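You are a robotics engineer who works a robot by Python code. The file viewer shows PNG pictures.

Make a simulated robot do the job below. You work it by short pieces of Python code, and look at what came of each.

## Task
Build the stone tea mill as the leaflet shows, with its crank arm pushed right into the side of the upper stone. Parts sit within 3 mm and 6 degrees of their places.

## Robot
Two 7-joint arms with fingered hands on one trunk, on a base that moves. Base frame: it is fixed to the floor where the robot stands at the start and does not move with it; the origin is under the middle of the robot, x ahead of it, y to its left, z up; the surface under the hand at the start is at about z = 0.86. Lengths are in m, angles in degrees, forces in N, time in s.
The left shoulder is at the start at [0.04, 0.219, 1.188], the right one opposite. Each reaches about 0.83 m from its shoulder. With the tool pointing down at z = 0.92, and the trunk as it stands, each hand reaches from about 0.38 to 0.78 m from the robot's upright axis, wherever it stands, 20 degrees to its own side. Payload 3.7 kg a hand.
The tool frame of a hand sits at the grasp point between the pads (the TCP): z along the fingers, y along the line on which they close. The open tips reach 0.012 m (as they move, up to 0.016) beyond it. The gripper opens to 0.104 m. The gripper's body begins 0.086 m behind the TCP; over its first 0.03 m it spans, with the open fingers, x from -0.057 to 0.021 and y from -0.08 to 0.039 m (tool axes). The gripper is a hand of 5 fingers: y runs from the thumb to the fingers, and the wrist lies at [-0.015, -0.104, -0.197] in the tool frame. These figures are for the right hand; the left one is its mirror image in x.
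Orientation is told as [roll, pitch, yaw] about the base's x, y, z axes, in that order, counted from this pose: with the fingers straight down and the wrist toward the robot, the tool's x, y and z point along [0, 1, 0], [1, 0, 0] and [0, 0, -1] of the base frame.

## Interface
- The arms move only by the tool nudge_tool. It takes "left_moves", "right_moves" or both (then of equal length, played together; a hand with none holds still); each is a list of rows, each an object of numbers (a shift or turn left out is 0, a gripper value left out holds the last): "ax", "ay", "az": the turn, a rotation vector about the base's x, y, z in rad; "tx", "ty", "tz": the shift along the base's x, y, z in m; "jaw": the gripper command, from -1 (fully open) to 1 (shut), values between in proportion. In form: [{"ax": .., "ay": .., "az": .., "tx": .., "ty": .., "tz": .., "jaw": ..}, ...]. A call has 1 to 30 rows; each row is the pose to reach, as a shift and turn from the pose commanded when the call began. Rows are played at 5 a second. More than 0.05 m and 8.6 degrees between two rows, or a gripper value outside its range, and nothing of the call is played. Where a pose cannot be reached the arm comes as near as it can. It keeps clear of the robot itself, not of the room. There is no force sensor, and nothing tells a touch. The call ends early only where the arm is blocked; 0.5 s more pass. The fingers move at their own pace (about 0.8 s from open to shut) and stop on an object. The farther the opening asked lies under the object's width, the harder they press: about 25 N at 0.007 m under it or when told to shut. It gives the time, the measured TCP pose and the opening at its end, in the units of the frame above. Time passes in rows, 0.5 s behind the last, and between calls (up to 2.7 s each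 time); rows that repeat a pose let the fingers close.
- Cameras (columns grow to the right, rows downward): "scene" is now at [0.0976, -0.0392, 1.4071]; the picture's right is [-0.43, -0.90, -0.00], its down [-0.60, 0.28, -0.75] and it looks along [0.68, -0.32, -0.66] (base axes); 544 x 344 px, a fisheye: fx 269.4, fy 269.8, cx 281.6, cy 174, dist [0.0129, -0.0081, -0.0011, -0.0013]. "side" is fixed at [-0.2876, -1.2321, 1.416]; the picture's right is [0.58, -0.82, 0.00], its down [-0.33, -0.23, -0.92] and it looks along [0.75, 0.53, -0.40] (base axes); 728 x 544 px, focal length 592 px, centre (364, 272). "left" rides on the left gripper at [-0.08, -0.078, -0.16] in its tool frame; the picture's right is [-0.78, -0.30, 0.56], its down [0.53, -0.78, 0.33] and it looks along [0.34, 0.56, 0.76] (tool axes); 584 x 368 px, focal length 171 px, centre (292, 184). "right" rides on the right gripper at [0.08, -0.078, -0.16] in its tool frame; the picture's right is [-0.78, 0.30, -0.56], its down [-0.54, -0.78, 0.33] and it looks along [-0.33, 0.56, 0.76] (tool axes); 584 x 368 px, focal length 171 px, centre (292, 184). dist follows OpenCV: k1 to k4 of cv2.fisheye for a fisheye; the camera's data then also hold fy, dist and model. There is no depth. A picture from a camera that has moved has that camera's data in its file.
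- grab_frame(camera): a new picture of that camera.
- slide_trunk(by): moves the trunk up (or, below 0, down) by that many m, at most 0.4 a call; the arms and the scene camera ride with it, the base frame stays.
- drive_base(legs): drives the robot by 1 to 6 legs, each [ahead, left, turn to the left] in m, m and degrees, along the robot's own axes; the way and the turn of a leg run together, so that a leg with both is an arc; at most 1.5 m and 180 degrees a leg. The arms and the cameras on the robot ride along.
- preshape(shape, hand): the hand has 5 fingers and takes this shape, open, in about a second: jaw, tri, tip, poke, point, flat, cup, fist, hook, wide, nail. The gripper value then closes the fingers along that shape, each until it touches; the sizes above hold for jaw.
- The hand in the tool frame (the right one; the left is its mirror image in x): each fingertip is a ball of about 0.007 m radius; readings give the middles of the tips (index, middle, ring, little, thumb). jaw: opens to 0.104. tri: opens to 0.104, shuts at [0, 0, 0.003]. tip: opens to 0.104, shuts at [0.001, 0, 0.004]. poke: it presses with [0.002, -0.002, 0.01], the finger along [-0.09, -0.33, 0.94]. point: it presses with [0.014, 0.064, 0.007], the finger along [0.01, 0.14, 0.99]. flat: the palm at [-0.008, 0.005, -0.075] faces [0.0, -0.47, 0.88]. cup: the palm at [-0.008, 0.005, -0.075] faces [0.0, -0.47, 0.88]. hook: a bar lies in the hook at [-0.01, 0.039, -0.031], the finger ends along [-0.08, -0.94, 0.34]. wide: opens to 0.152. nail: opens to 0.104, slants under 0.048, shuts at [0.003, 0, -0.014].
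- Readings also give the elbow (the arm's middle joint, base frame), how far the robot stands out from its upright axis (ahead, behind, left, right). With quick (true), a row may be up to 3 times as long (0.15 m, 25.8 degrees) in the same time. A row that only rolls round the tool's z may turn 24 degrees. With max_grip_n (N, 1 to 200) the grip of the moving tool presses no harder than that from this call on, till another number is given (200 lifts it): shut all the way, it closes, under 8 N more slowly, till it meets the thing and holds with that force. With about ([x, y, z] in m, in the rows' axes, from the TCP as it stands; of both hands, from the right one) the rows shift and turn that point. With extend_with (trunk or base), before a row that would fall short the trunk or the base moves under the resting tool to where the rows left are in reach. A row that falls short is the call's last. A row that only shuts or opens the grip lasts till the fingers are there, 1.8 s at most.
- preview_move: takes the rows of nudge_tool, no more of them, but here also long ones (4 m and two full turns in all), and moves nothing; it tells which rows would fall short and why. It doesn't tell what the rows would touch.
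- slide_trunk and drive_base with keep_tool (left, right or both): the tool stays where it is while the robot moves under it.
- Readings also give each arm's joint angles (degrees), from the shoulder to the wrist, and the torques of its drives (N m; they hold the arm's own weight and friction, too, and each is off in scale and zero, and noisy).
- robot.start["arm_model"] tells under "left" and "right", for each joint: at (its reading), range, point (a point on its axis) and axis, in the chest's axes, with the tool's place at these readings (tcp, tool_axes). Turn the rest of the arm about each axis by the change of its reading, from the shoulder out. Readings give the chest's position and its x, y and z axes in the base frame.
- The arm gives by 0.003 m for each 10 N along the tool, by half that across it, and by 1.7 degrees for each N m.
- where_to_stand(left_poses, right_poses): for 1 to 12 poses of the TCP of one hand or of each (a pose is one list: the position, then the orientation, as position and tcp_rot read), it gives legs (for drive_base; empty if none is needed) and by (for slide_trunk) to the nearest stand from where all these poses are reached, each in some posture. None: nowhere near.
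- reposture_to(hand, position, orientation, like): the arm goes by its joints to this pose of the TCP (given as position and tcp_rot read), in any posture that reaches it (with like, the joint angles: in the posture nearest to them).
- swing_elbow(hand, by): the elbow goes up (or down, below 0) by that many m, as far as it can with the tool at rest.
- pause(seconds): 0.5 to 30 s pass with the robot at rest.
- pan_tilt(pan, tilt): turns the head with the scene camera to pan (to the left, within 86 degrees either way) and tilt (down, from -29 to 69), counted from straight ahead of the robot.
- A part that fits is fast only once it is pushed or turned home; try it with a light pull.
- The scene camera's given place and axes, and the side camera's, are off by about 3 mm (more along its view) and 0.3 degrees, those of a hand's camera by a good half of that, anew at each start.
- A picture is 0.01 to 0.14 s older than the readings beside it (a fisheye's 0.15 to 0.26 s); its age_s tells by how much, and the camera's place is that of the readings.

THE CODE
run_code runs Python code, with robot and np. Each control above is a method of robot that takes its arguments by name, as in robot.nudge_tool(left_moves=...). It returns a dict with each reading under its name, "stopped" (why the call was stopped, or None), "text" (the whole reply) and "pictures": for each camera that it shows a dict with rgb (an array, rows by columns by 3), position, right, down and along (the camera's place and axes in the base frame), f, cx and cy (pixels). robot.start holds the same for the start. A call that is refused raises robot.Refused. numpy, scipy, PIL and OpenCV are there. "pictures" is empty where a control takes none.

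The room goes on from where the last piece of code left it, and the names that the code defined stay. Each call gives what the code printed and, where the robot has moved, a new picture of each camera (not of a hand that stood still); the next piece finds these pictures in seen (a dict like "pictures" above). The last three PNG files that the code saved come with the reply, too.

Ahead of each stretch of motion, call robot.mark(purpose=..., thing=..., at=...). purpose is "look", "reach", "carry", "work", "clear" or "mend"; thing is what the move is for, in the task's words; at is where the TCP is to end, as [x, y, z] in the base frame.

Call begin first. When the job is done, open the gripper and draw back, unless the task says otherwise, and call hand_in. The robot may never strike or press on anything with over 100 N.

Request:
begin()

```text
The code runs in /workdir/runs/start0.
time: 0.0
left_position: [0.3561, -0.0592, 1.1883]
left_tcp_rot: [0.0, 0.1, 0.0]
left_finger_gap: 0.1035
left_shape: jaw
left_fingertips: [[-0.0055, 0.0571, 0.0037], [0.0115, 0.0589, 0.0037], [0.0278, 0.0596, 0.0002], [0.0429, 0.0569, -0.0194], [0.0, -0.0596, 0.0018]]
left_joint angles: [126.6, 9.0, -83.6, 108.4, -88.4, 96.1, -80.4]
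left_joint torques: [7.42, 4.35, 3.13, -4.21, -1.11, 0.12, -0.07]
left_elbow: [0.2914, 0.2486, 1.3791]
right_position: [0.342, -0.4829, 1.1029]
right_tcp_rot: [0.1, 0.1, 0.1]
right_finger_gap: 0.1037
right_shape: jaw
right_fingertips: [[0.0067, 0.0587, 0.0033], [-0.0108, 0.0584, 0.0041], [-0.0275, 0.0589, -0.0005], [-0.0426, 0.057, -0.0188], [-0.0001, -0.0587, 0.0019]]
right_joint angles: [-17.3, 71.1, 58.3, 116.3, 81.2, -97.0, 9.9]
right_joint torques: [4.5, 15.41, 5.12, 0.75, -0.15, 0.89, 0.09]
right_elbow: [0.0238, -0.5275, 1.1046]
trunk travel left (down, up): [-0.425, 0.046]
robot x, y, heading: [-0.0024, 0.0029, 0.0]
stands out: [0.433, 0.327, 0.304, 0.588]
chest position: [0.0012, -0.0029, 1.1881]
chest axes: [[1.0, 0.0, -0.001], [0.0, 1.0, 0.0023], [0.001, -0.0023, 1.0]]
head pan, tilt: [-25.3, 41.1]
at 0 s; pictures: scene, right, left, side
```

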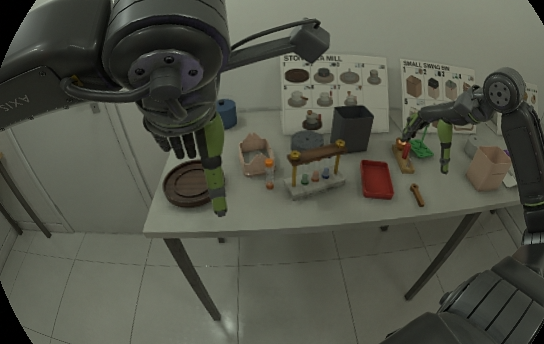

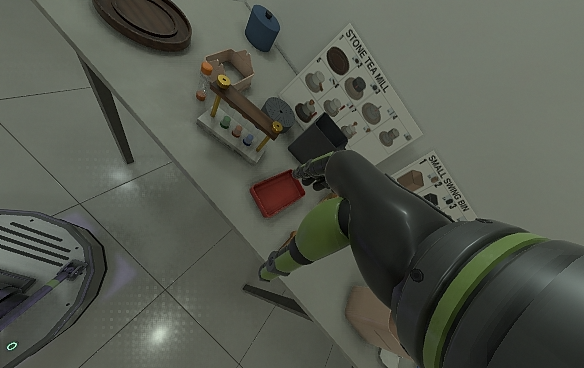

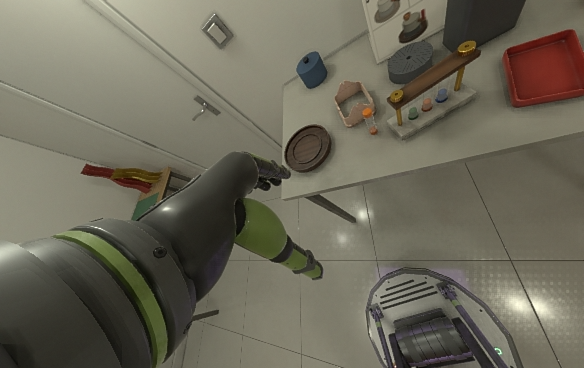

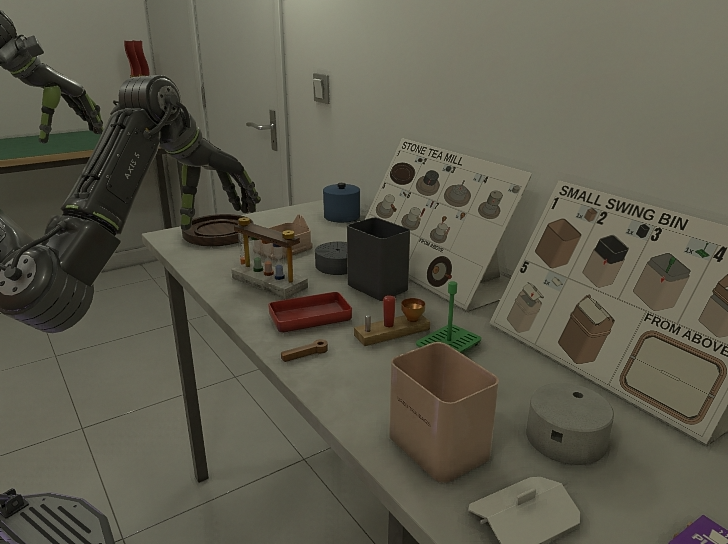

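```python
from PIL import Image
import cv2, os
print(os.getcwd())
S=robot.start
print(S.keys())
print(S['arm_model'])
for k,p in S['pictures'].items():
    print(k,{a:(b if a!='rgb' else b.shape) for a,b in p.items()})
def crop(p,box,s,name):
    im=Image.fromarray(p['rgb'] if isinstance(p,dict) else p).crop(box)
    im=im.resize((int(im.width*s),int(im.height*s)),Image.LANCZOS); im.save(name)
P=S['pictures']
crop(P['side'],(360,125,545,315),6,'a.png')
crop(P['scene'],(260,40,410,150),8,'b.png')
crop(P['right'],(270,10,430,170),7,'c.png')
```

```text
/workdir/runs/start0
dict_keys(['stopped', 'text', 'time', 'left_position', 'left_tcp_rot', 'left_finger_gap', 'left_shape', 'left_fingertips', 'left_joint angles', 'left_joint torques', 'left_elbow', 'right_position', 'right_tcp_rot', 'right_finger_gap', 'right_shape', 'right_fingertips', 'right_joint angles', 'right_joint torques', 'right_elbow', 'trunk travel left (down, up)', 'robot x, y, heading', 'stands out', 'chest position', 'chest axes', 'head pan, tilt', 'pictures', 'arm_model'])
{'left': {'at': [126.62, 8.98, -83.6, 108.41, -88.35, 96.09, -80.42], 'range': [[-66.0, 170.0], [-23.0, 147.0], [-147.0, 147.0], [2.0, 144.0], [-164.0, 164.0], [-115.0, 115.0], [-172.0, 172.0]], 'point': [[0.0388, 0.1534, 0.0003], [0.0388, 0.2219, 0.0001], [0.1142, 0.2369, 0.0562], [0.2913, 0.2522, 0.1908], [0.2884, 0.1571, 0.2021], [0.2495, -0.0381, 0.1999], [0.2826, -0.0383, 0.156]], 'axis': [[0.0, -1.0, 0.0023], [-0.5973, 0.0019, 0.802], [-0.7922, -0.1574, -0.5896], [0.6075, -0.112, -0.7863], [0.1954, 0.9807, 0.0113], [0.787, -0.1636, 0.5948], [-0.6026, 0.0027, 0.7981]], 'slides': [False, False, False, False, False, False, False], 'tcp': [0.3541, -0.0538, 0.0028], 'tool_axes': [[-0.0006, 1.0, -0.0039], [1.0, 0.0006, 0.0009], [0.0009,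 -0.0039, -1.0]]}, 'right': {'at': [-17.32, 71.05, 58.29, 116.32, 81.21, -97.0, 9.88], 'range': [[-66.0, 170.0], [-23.0, 147.0], [-147.0, 147.0], [2.0, 144.0], [-164.0, 164.0], [-115.0, 115.0], [-172.0, 172.0]], 'point': [[0.0388, -0.1479, 0.001], [0.0388, -0.2164, 0.0011], [0.0297, -0.3064, -0.0282], [0.0231, -0.5221, -0.0843], [0.0941, -0.5253, -0.0201], [0.2349, -0.4908, 0.1165], [0.268, -0.4909, 0.0726]], 'axis': [[0.0, -1.0, 0.0023], [-0.955, 0.0007, 0.2967], [-0.0964, -0.9465, -0.3079], [-0.6648, -0.169, 0.7276], [0.7067, 0.1733, 0.686], [0.1376, -0.9847, 0.1069], [0.6026, -0.0024, -0.798]], 'slides': [False, False, False, False, False, False, False], 'tcp': [0.3395, -0.4764, -0.0807], 'tool_axes': [[-0.0007, 1.0, -0.0036], [1.0, 0.0007, 0.001], [0.001, -0.0036, -1.0]]}}
scene {'position': array([ 0.0976, -0.0392,  1.4071]), 'right': array([-0.4267, -0.9044, -0.0017]), 'down': array([-0.5954,  0.2823, -0.7522]), 'along': array([ 0.6808, -0.32  , -0.6589]), 'f': 269.4, 'cx': 281.6, 'cy': 174.0, 'fy': 269.8, 'dist': array([ 0.0129, -0.0081, -0.0011, -0.0013]), 'model': 'fisheye', 'age_s': 0.181, 'rgb': (344, 544, 3)}
right {'position': array([ 0.2651, -0.4021,  1.2634]), 'right': array([ 0.2974, -0.777 ,  0.5549]), 'down': array([-0.7761, -0.5351, -0.3334]), 'along': array([ 0.5559, -0.3315, -0.7622]), 'f': 171.4, 'cx': 292.0, 'cy': 184.0, 'age_s': 0.097, 'rgb': (368, 584, 3)}
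left {'position': array([ 0.2787, -0.1393,  1.3488]), 'right': array([-0.2964, -0.7761, -0.5567]), 'down': array([-0.7781,  0.5343, -0.3303]), 'along': array([ 0.5538,  0.3352, -0.7622]), 'f': 171.4, 'cx': 292.0, 'cy': 184.0, 'age_s': 0.076, 'rgb': (368, 584, 3)}
side {'position': array([-0.2876, -1.2321,  1.416 ]), 'right': array([ 0.5786, -0.8156,  0.    ]), 'down': array([-0.3274, -0.2322, -0.9159]), 'along': array([ 0.747 ,  0.5299, -0.4014]), 'f': 591.5, 'cx': 364.0, 'cy': 272.0, 'age_s': 0.089, 'rgb': (544, 728, 3)}
at 0 s; pictures: a.png, b.png, c.png
```

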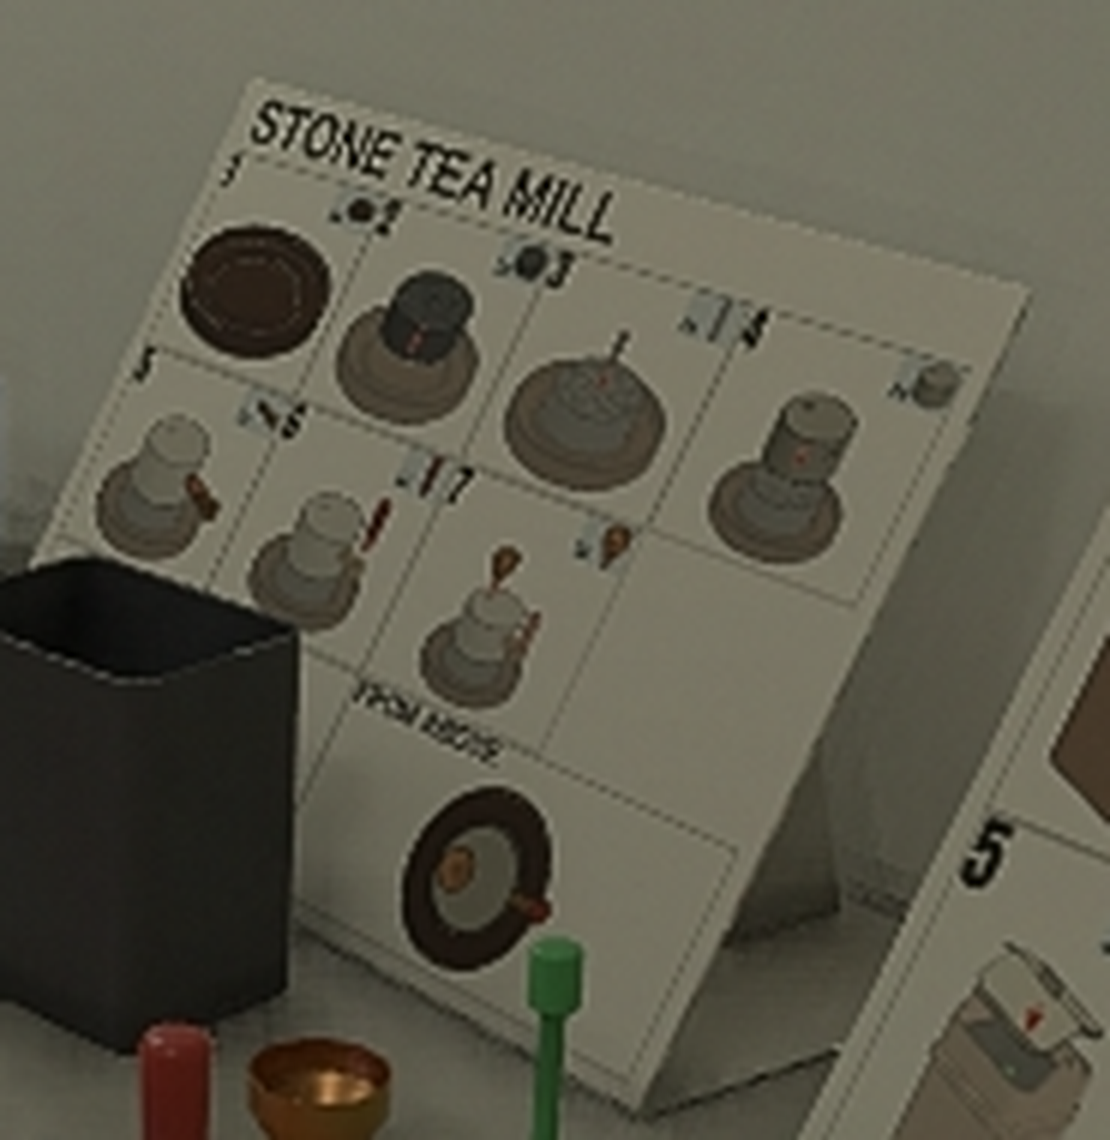

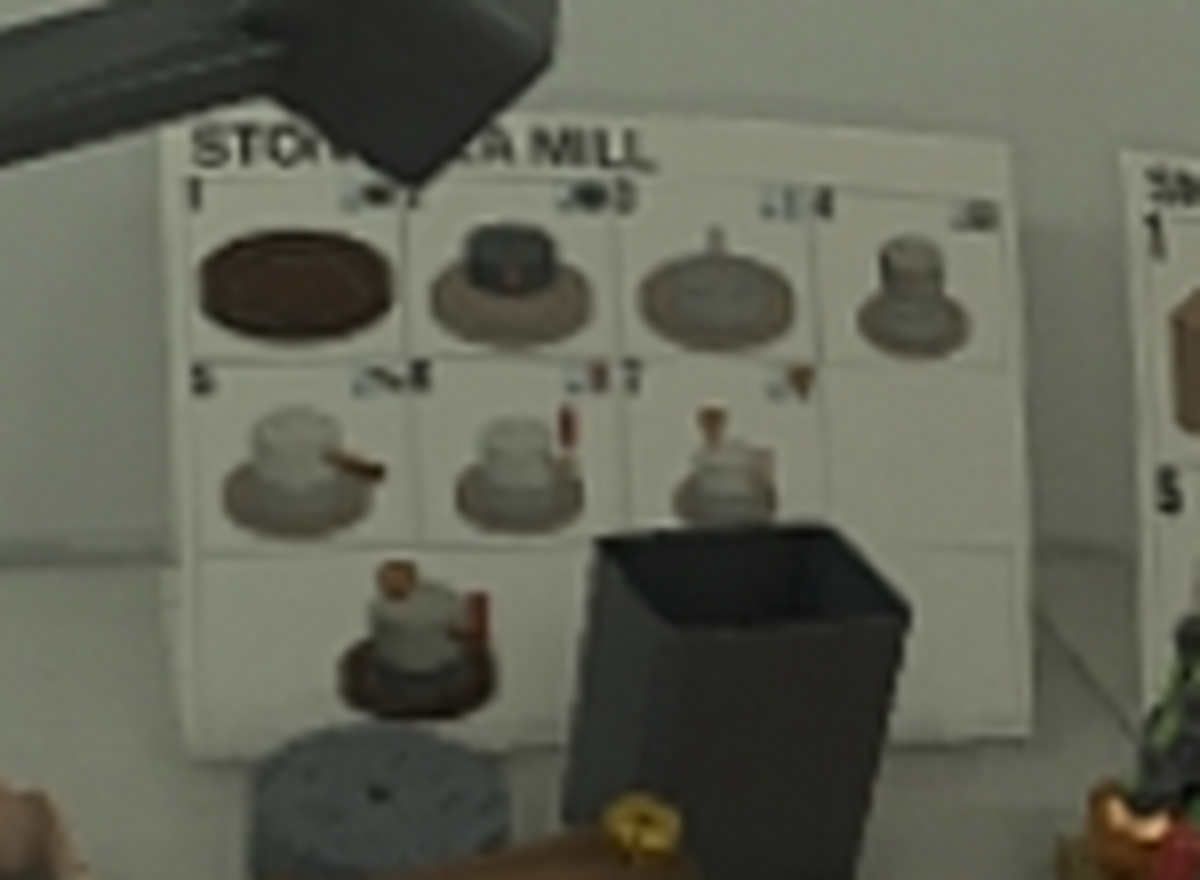

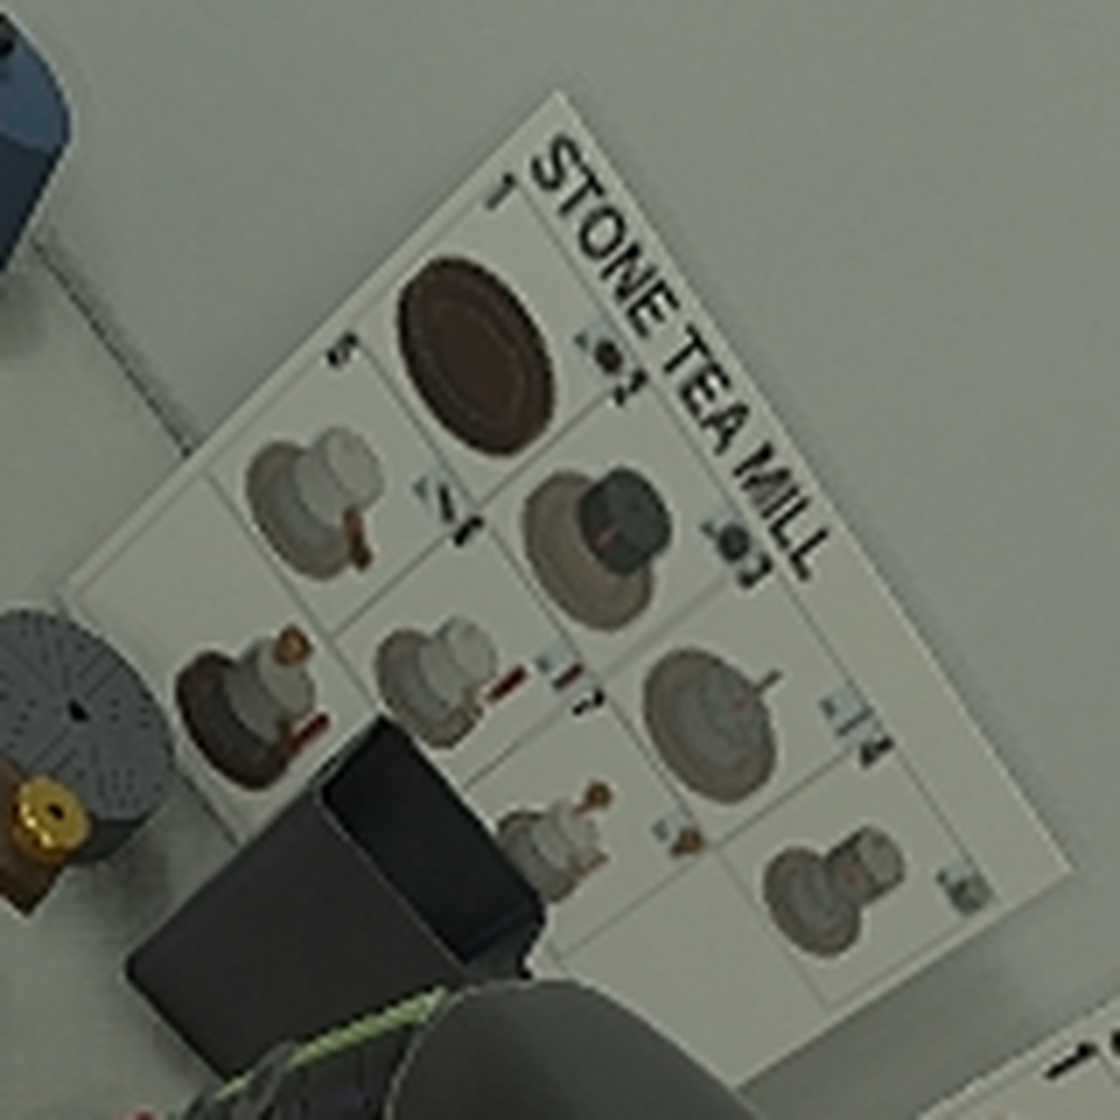

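```python
def grab(cam,n=4):
    ps=[]
    for i in range(n):
        r=robot.grab_frame(camera=cam); ps.append(r['pictures'][cam])
    p=dict(ps[-1]); p['rgb']=np.clip(np.mean([q['rgb'].astype(float) for q in ps],0)+0.5,0,255).astype(np.uint8)
    return p
def gam(a,g=0.7):
    return (255*(a/255.)**g).astype(np.uint8)
def crop(p,box,s,name,g=0.75,grid=10):
    from PIL import ImageDraw
    a=p['rgb'] if isinstance(p,dict) else p
    im=Image.fromarray(gam(a,g)).crop(box)
    im=im.resize((int(im.width*s),int(im.height*s)),Image.BICUBIC)
    if grid:
        d=ImageDraw.Draw(im)
        for x in range((box[0]//grid+1)*grid,box[2],grid):
            X=(x-box[0]+0.5)*s; d.line([(X,0),(X,8)],fill=(255,255,0)); 
            if x%(grid*2)==0: d.text((X+2,8),str(x),fill=(255,255,0))
        for y in range((box[1]//grid+1)*grid,box[3],grid):
            Y=(y-box[1]+0.5)*s; d.line([(0,Y),(8,Y)],fill=(255,255,0)); 
            if y%(grid*2)==0: d.text((10,Y-4),str(y),fill=(255,255,0))
    im.save(name)
G0={c:grab(c,6) for c in ['side','scene','left','right']}
crop(G0['side'],(260,270,500,390),5,'a.png')
crop(G0['side'],(170,170,420,320),5,'b.png')
crop(G0['side'],(380,330,640,544),4.5,'c.png')
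```

```text
at 0 s; pictures: a.png, b.png, c.png
```

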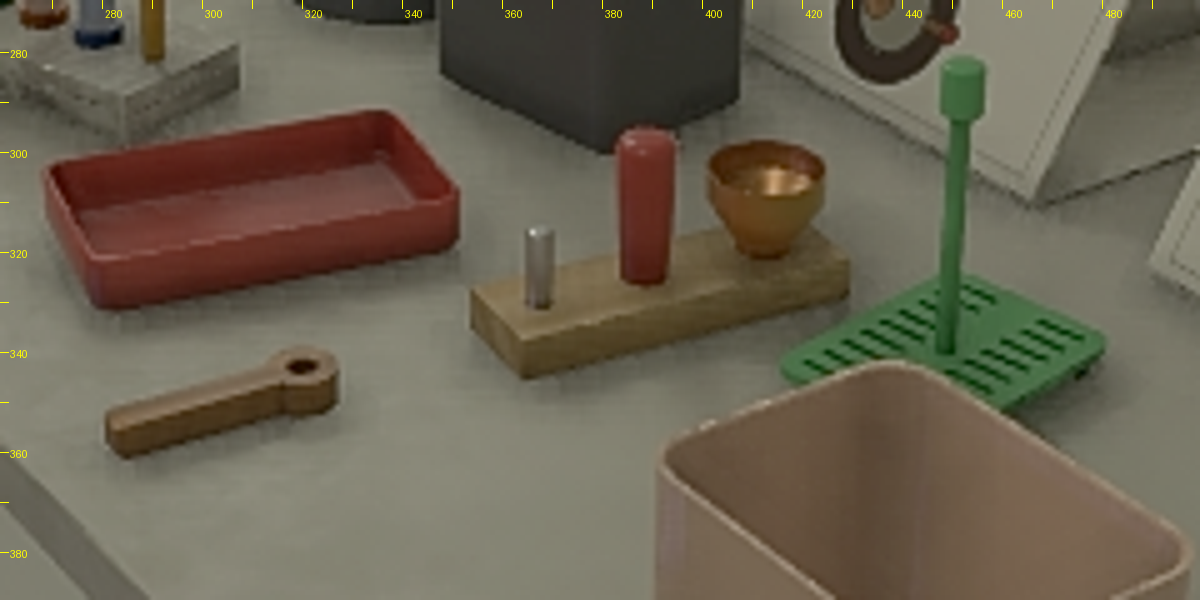

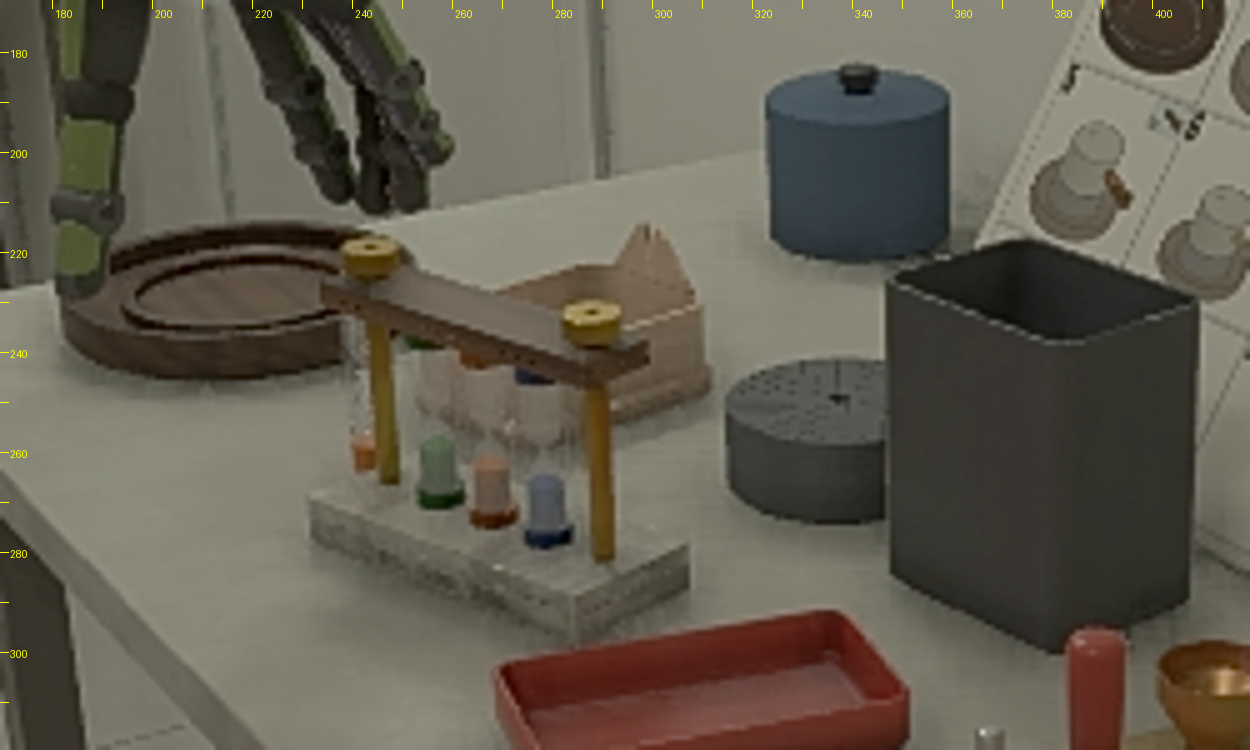

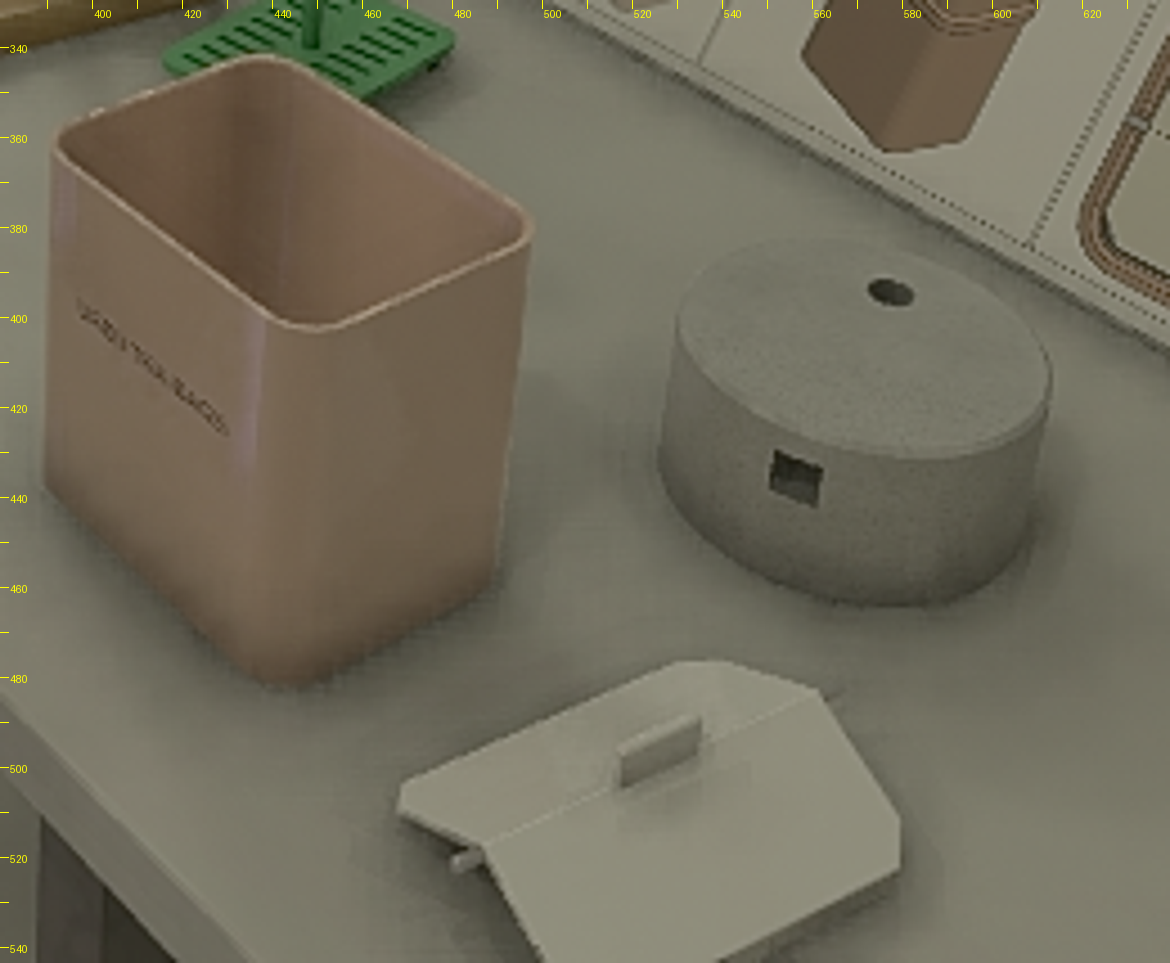

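```python
from scipy.spatial.transform import Rotation as Rot
from scipy.optimize import least_squares
np.set_printoptions(precision=4,suppress=True,linewidth=150)
def camR(p):
    M=np.array([p['right'],p['down'],p['along']],float)
    u,s,vt=np.linalg.svd(M); return u@vt
def ray(p,u,v):
    x=(u-p['cx'])/p['f']; y=(v-p['cy'])/p.get('fy',p['f'])
    if p.get('model')=='fisheye':
        td=np.hypot(x,y); t=td; k=p['dist']
        for i in range(20): t=td/(1+k[0]*t**2+k[1]*t**4+k[2]*t**6+k[3]*t**8)
        d=np.array([x/td*np.sin(t),y/td*np.sin(t),np.cos(t)])
    else: d=np.array([x,y,1.])
    d=camR(p).T@d; return d/np.linalg.norm(d)
def proj(p,X):
    X=np.asarray(X,float); c=(X-p['position'])@camR(p).T
    if p.get('model')=='fisheye':
        r=np.hypot(c[...,0],c[...,1]); t=np.arctan2(r,c[...,2]); k=p['dist']
        td=t*(1+k[0]*t**2+k[1]*t**4+k[2]*t**6+k[3]*t**8)
        x=c[...,0]/r*td; y=c[...,1]/r*td
    else: x=c[...,0]/c[...,2]; y=c[...,1]/c[...,2]
    return np.stack([p['cx']+p['f']*x,p['cy']+p.get('fy',p['f'])*y],-1)
def hit(p,u,v,z):
    d=ray(p,u,v); o=np.array(p['position']); return o+d*(z-o[2])/d[2]
def tri(obs):
    A=np.zeros((3,3)); b=np.zeros(3)
    for p,u,v in obs:
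        d=ray(p,u,v); M=np.eye(3)-np.outer(d,d); A+=M; b+=M@p['position']
    X=np.linalg.solve(A,b)
    r=least_squares(lambda X:np.concatenate([proj(p,X)-[u,v] for p,u,v in obs]),X)
    return r.x, r.fun.round(2)
crop(G0['scene'],(140,90,350,240),6,'a.png')
crop(G0['left'],(270,30,490,190),5.5,'b.png')
crop(G0['right'],(80,0,340,230),4.5,'c.png')
```

```text
at 0 s; pictures: a.png, b.png, c.png
```

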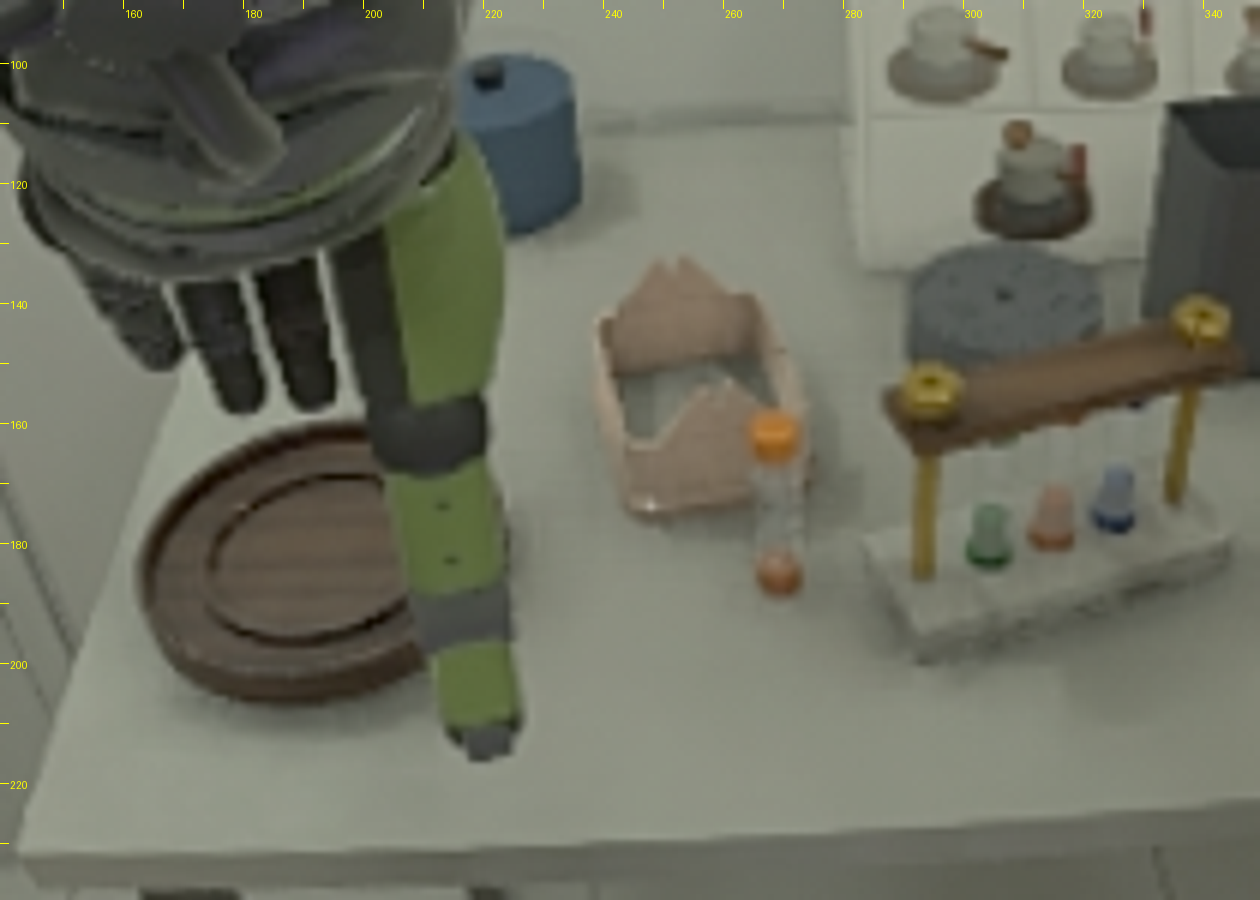

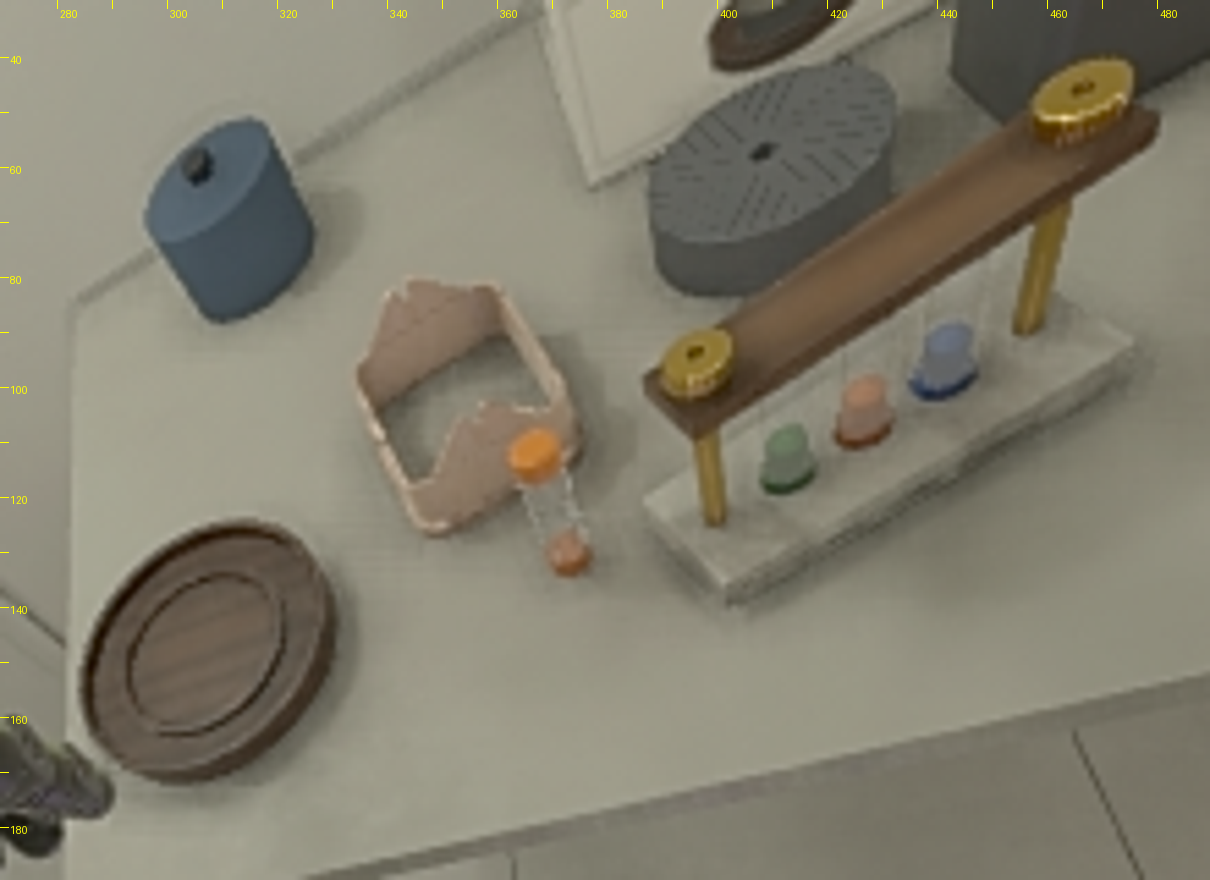

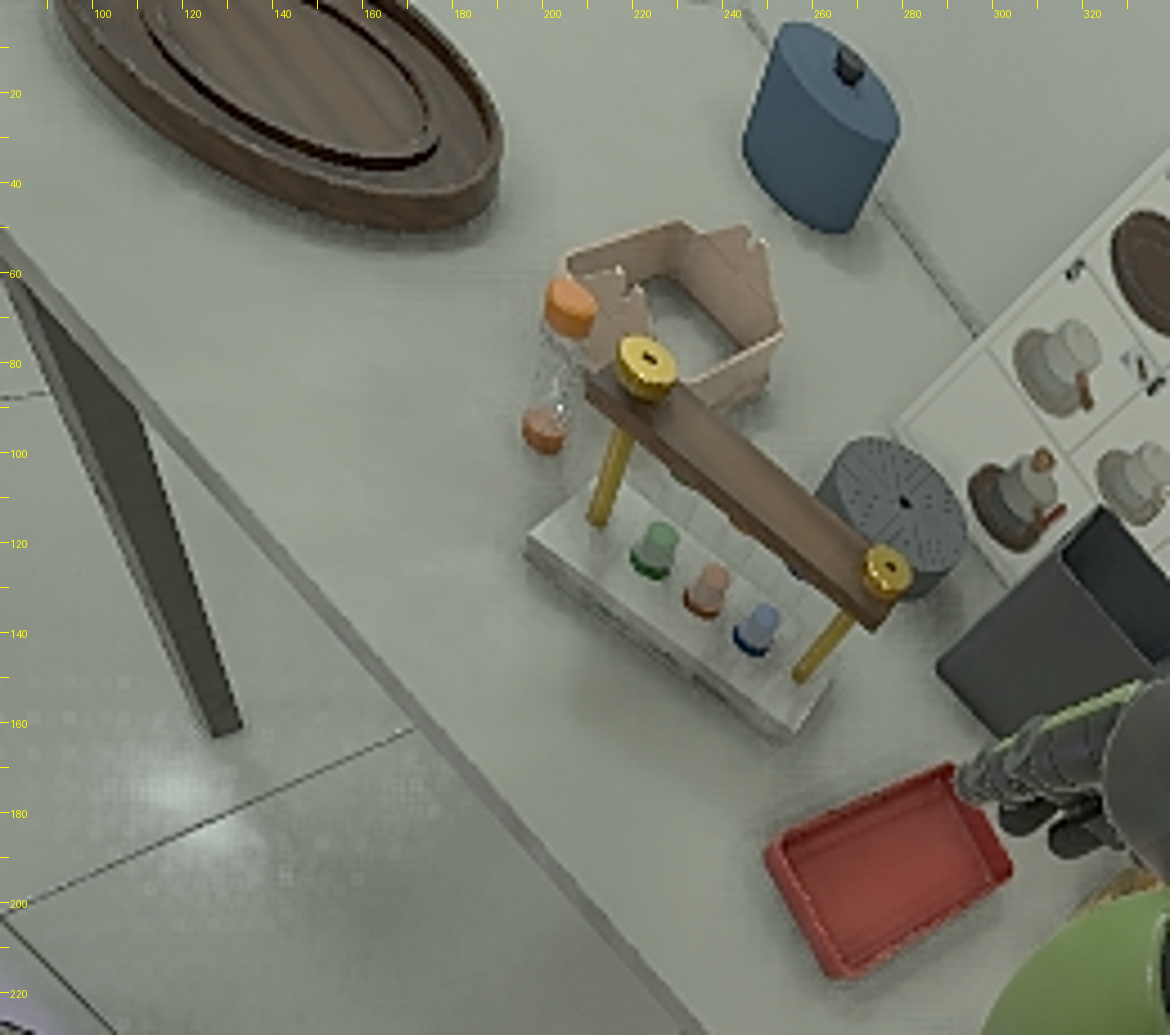

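```python
def crop(p,box,s,name,g=0.75,grid=10,pts=None,lines=None):
    from PIL import ImageDraw
    a=p['rgb'] if isinstance(p,dict) else p
    box=[int(b) for b in box]
    im=Image.fromarray(gam(a,g)).crop(box)
    im=im.resize((int(im.width*s),int(im.height*s)),Image.BICUBIC)
    d=ImageDraw.Draw(im)
    if grid:
        for x in range((box[0]//grid+1)*grid,box[2],grid):
            X=(x-box[0])*s; d.line([(X,0),(X,8)],fill=(255,255,0)); 
            if x%(grid*2)==0: d.text((X+2,8),str(x),fill=(255,255,0))
        for y in range((box[1]//grid+1)*grid,box[3],grid):
            Y=(y-box[1])*s; d.line([(0,Y),(8,Y)],fill=(255,255,0)); 
            if y%(grid*2)==0: d.text((10,Y-4),str(y),fill=(255,255,0))
    if pts is not None:
        for X in pts:
            u=(proj(p,X)-box[:2])*s
            d.ellipse([u[0]-2,u[1]-2,u[0]+2,u[1]+2],fill=(0,255,255))
    if lines is not None:
        for L in lines:
            U=(proj(p,np.array(L))-box[:2])*s
            d.line([tuple(u) for u in U],fill=(0,255,0),width=1)
    if name: im.save(name)
    return im
sd,sc,lf,rt=G0['side'],G0['scene'],G0['left'],G0['right']
print('lower hole',tri([(sd,337.8,249.8),(sc,307.3,139),(lf,408.7,57.5),(rt,281.1,111.6)]))
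print('knob1',tri([(sd,244,219.2),(sc,295.2,154.2),(lf,396.5,94.2),(rt,224.2,79.6)]))
print('knob2',tri([(sd,288.2,232.4),(sc,340.3,142.5),(lf,466.9,46.2),(rt,277.8,126)]))
print('blue',tri([(sd,341.6,184.2),(sc,221.2,101.3),(lf,305.6,59.1),(rt,268.9,12.9)]))
print('table corner', tri([(sd,142,233),(sc,143,232),(lf,282,198.5)]))
crop(sc,(350,110,544,230),6,'a.png')
crop(lf,(260,140,420,230),6,'b.png')
crop(sd,(130,200,280,300),7,'c.png')
```

```text
lower hole (array([ 0.7361, -0.4313,  0.9053]), array([ 0.36, -0.43, -0.8 ,  0.95,  0.66, -0.39, -0.43, -0.17]))
knob1 (array([ 0.5731, -0.2985,  0.9989]), array([ 0.6 , -0.02, -0.75,  0.19,  0.73, -0.61, -0.89, -0.05]))
knob2 (array([ 0.5681, -0.433 ,  0.9975]), array([ 0.49, -0.02, -1.1 ,  0.76,  0.72, -0.54, -0.83, -0.43]))
blue (array([ 1.0266, -0.2206,  0.9654]), array([-0.09, -0.13, -0.66,  0.86,  0.23, -0.98, -0.09,  0.13]))
table corner (array([0.5967, 0.1306, 0.8709]), array([ 0.48, -0.4 ,  0.18,  0.45, -0.23,  0.35]))
at 0 s; pictures: a.png, b.png, c.png
```

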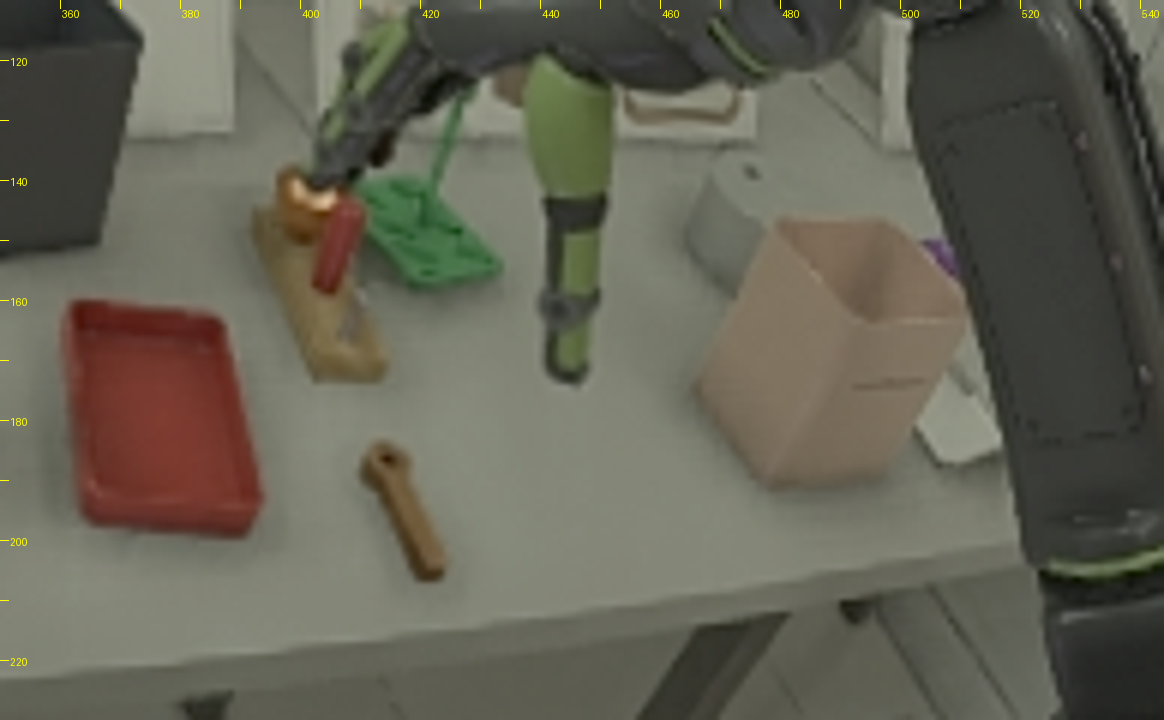

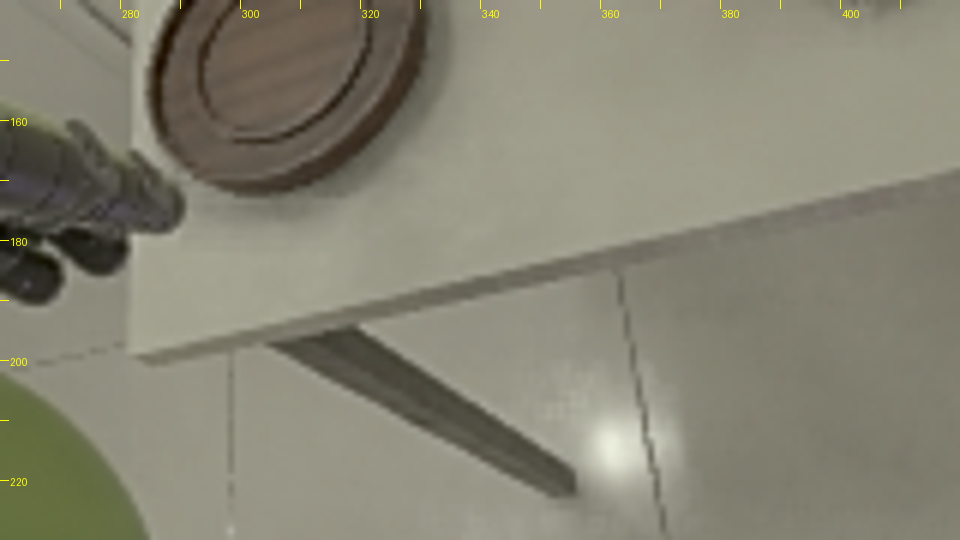

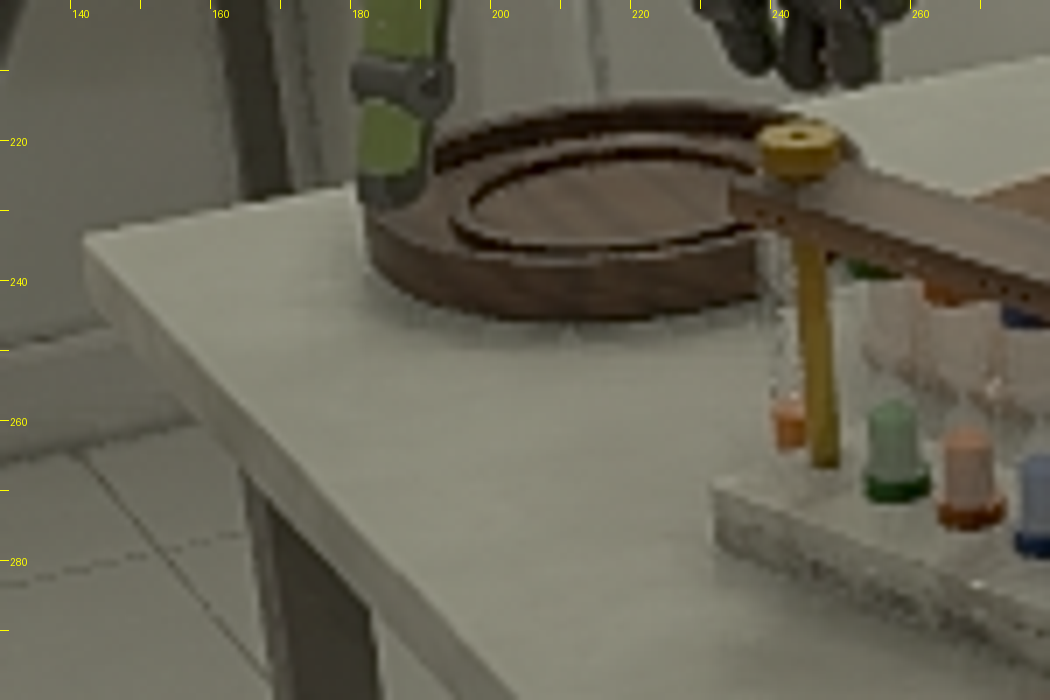

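```python
def a2s(X,Y): return (260+X/5,270+Y/5)
def sc6(X,Y): return (350+X/6,110+Y/6)
print('crank hole',tri([(sd,*a2s(302,366)),(sc,*sc6(388,458))]))
print('pin top',tri([(sd,*a2s(540,231)),(sc,*sc6(359,294))]))
print('handle top',tri([(sd,*a2s(646,136)),(sc,*sc6(349,209))]))
print('feed hole',tri([(sd,380+891/4.5,330+292/4.5),(sc,*sc6(753,172))]))
print('block corner bottom',tri([(sd,*a2s(526,378)),(sc,*sc6(383,381))]))
print('red tray',tri([(sd,*a2s(104,306)),(sc,*sc6(248,533))]))
for nm,(u,v),z in [('funnel rim',a2s(767,167),0.925),('tray',(216,226),0.885),('crank end top',a2s(115,420),0.873),('edge',(142,233),0.865),('edge',(204,300),0.865),('edge',(260,358.5),0.865),('edge',(380,483),0.865),('edge',(436,544),0.865),('edge2',(280,208),0.865)]:
    print(nm,hit(sd,u,v,z))
for uv in [(143,232),(350,222.7),(520,199.5)]: print(hit(sc,*uv,0.865))
def topview(p,z,xr,yr,res=0.001,name=None):
    xs=np.arange(xr[1],xr[0],-res); ys=np.arange(yr[1],yr[0],-res)
    X,Y=np.meshgrid(xs,ys,indexing='ij')
    W=np.stack([X,Y,np.full_like(X,z)],-1)
    U=proj(p,W)-0.5
    front=((W-p['position'])@p['along'])>0
    im=cv2.remap(gam(p['rgb'],0.75),U[...,0].astype(np.float32),U[...,1].astype(np.float32),cv2.INTER_CUBIC)
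    im[~front]=0
    from PIL import ImageDraw
    im=Image.fromarray(im); d=ImageDraw.Draw(im)
    st=0.1 if res>0.0006 else (0.02 if res>0.00015 else 0.01)
    for x in np.arange(np.ceil(xr[0]/st)*st,xr[1],st):
        Y_=(xr[1]-x)/res; d.line([(0,Y_),(10,Y_)],fill=(255,255,0)); d.text((12,Y_-4),'%.2f'%x,fill=(255,255,0))
    for y in np.arange(np.ceil(yr[0]/st)*st,yr[1],st):
        X_=(yr[1]-y)/res; d.line([(X_,0),(X_,10)],fill=(255,255,0)); d.text((X_+2,10),'%.2f'%y,fill=(255,255,0))
    if name: im.save(name)
    return im
topview(sc,0.865,(0.1,1.2),(-1.3,0.3),0.0013,'a.png')
topview(sd,0.865,(0.1,1.2),(-1.3,0.3),0.0013,'b.png')
```

```text
crank hole (array([ 0.4153, -0.6388,  0.8764]), array([ 0.35, -0.47,  0.14,  1.01]))
pin top (array([ 0.4965, -0.6853,  0.9098]), array([ 0.24, -0.39,  0.07,  0.8 ]))
handle top (array([ 0.5348, -0.7055,  0.9381]), array([ 0.03, -0.05,  0.01,  0.1 ]))
feed hole (array([ 0.4555, -1.0761,  0.9214]), array([ 0.1 , -0.19,  0.03,  0.62]))
block corner bottom (array([ 0.4697, -0.6979,  0.865 ]), array([ 0.18, -0.26,  0.07,  0.58]))
red tray (array([ 0.4179, -0.5402,  0.8674]), array([ 0.3 , -0.38,  0.11,  0.75]))
funnel rim [ 0.5612 -0.7417  0.925 ]
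tray [ 0.7219 -0.0226  0.885 ]
crank end top [ 0.352  -0.6058  0.873 ]
edge [0.6035 0.1435 0.865 ]
edge [ 0.4248 -0.3159  0.865 ]
edge [ 0.3273 -0.574   0.865 ]
edge [ 0.2012 -0.9105  0.865 ]
edge [ 0.1591 -1.0152  0.865 ]
edge2 [ 0.9888 -0.0093  0.865 ]
[0.6039 0.1328 0.865 ]
[ 0.4081 -0.3812  0.865 ]
[ 0.1572 -1.0287  0.865 ]
at 0 s; pictures: a.png, b.png
```

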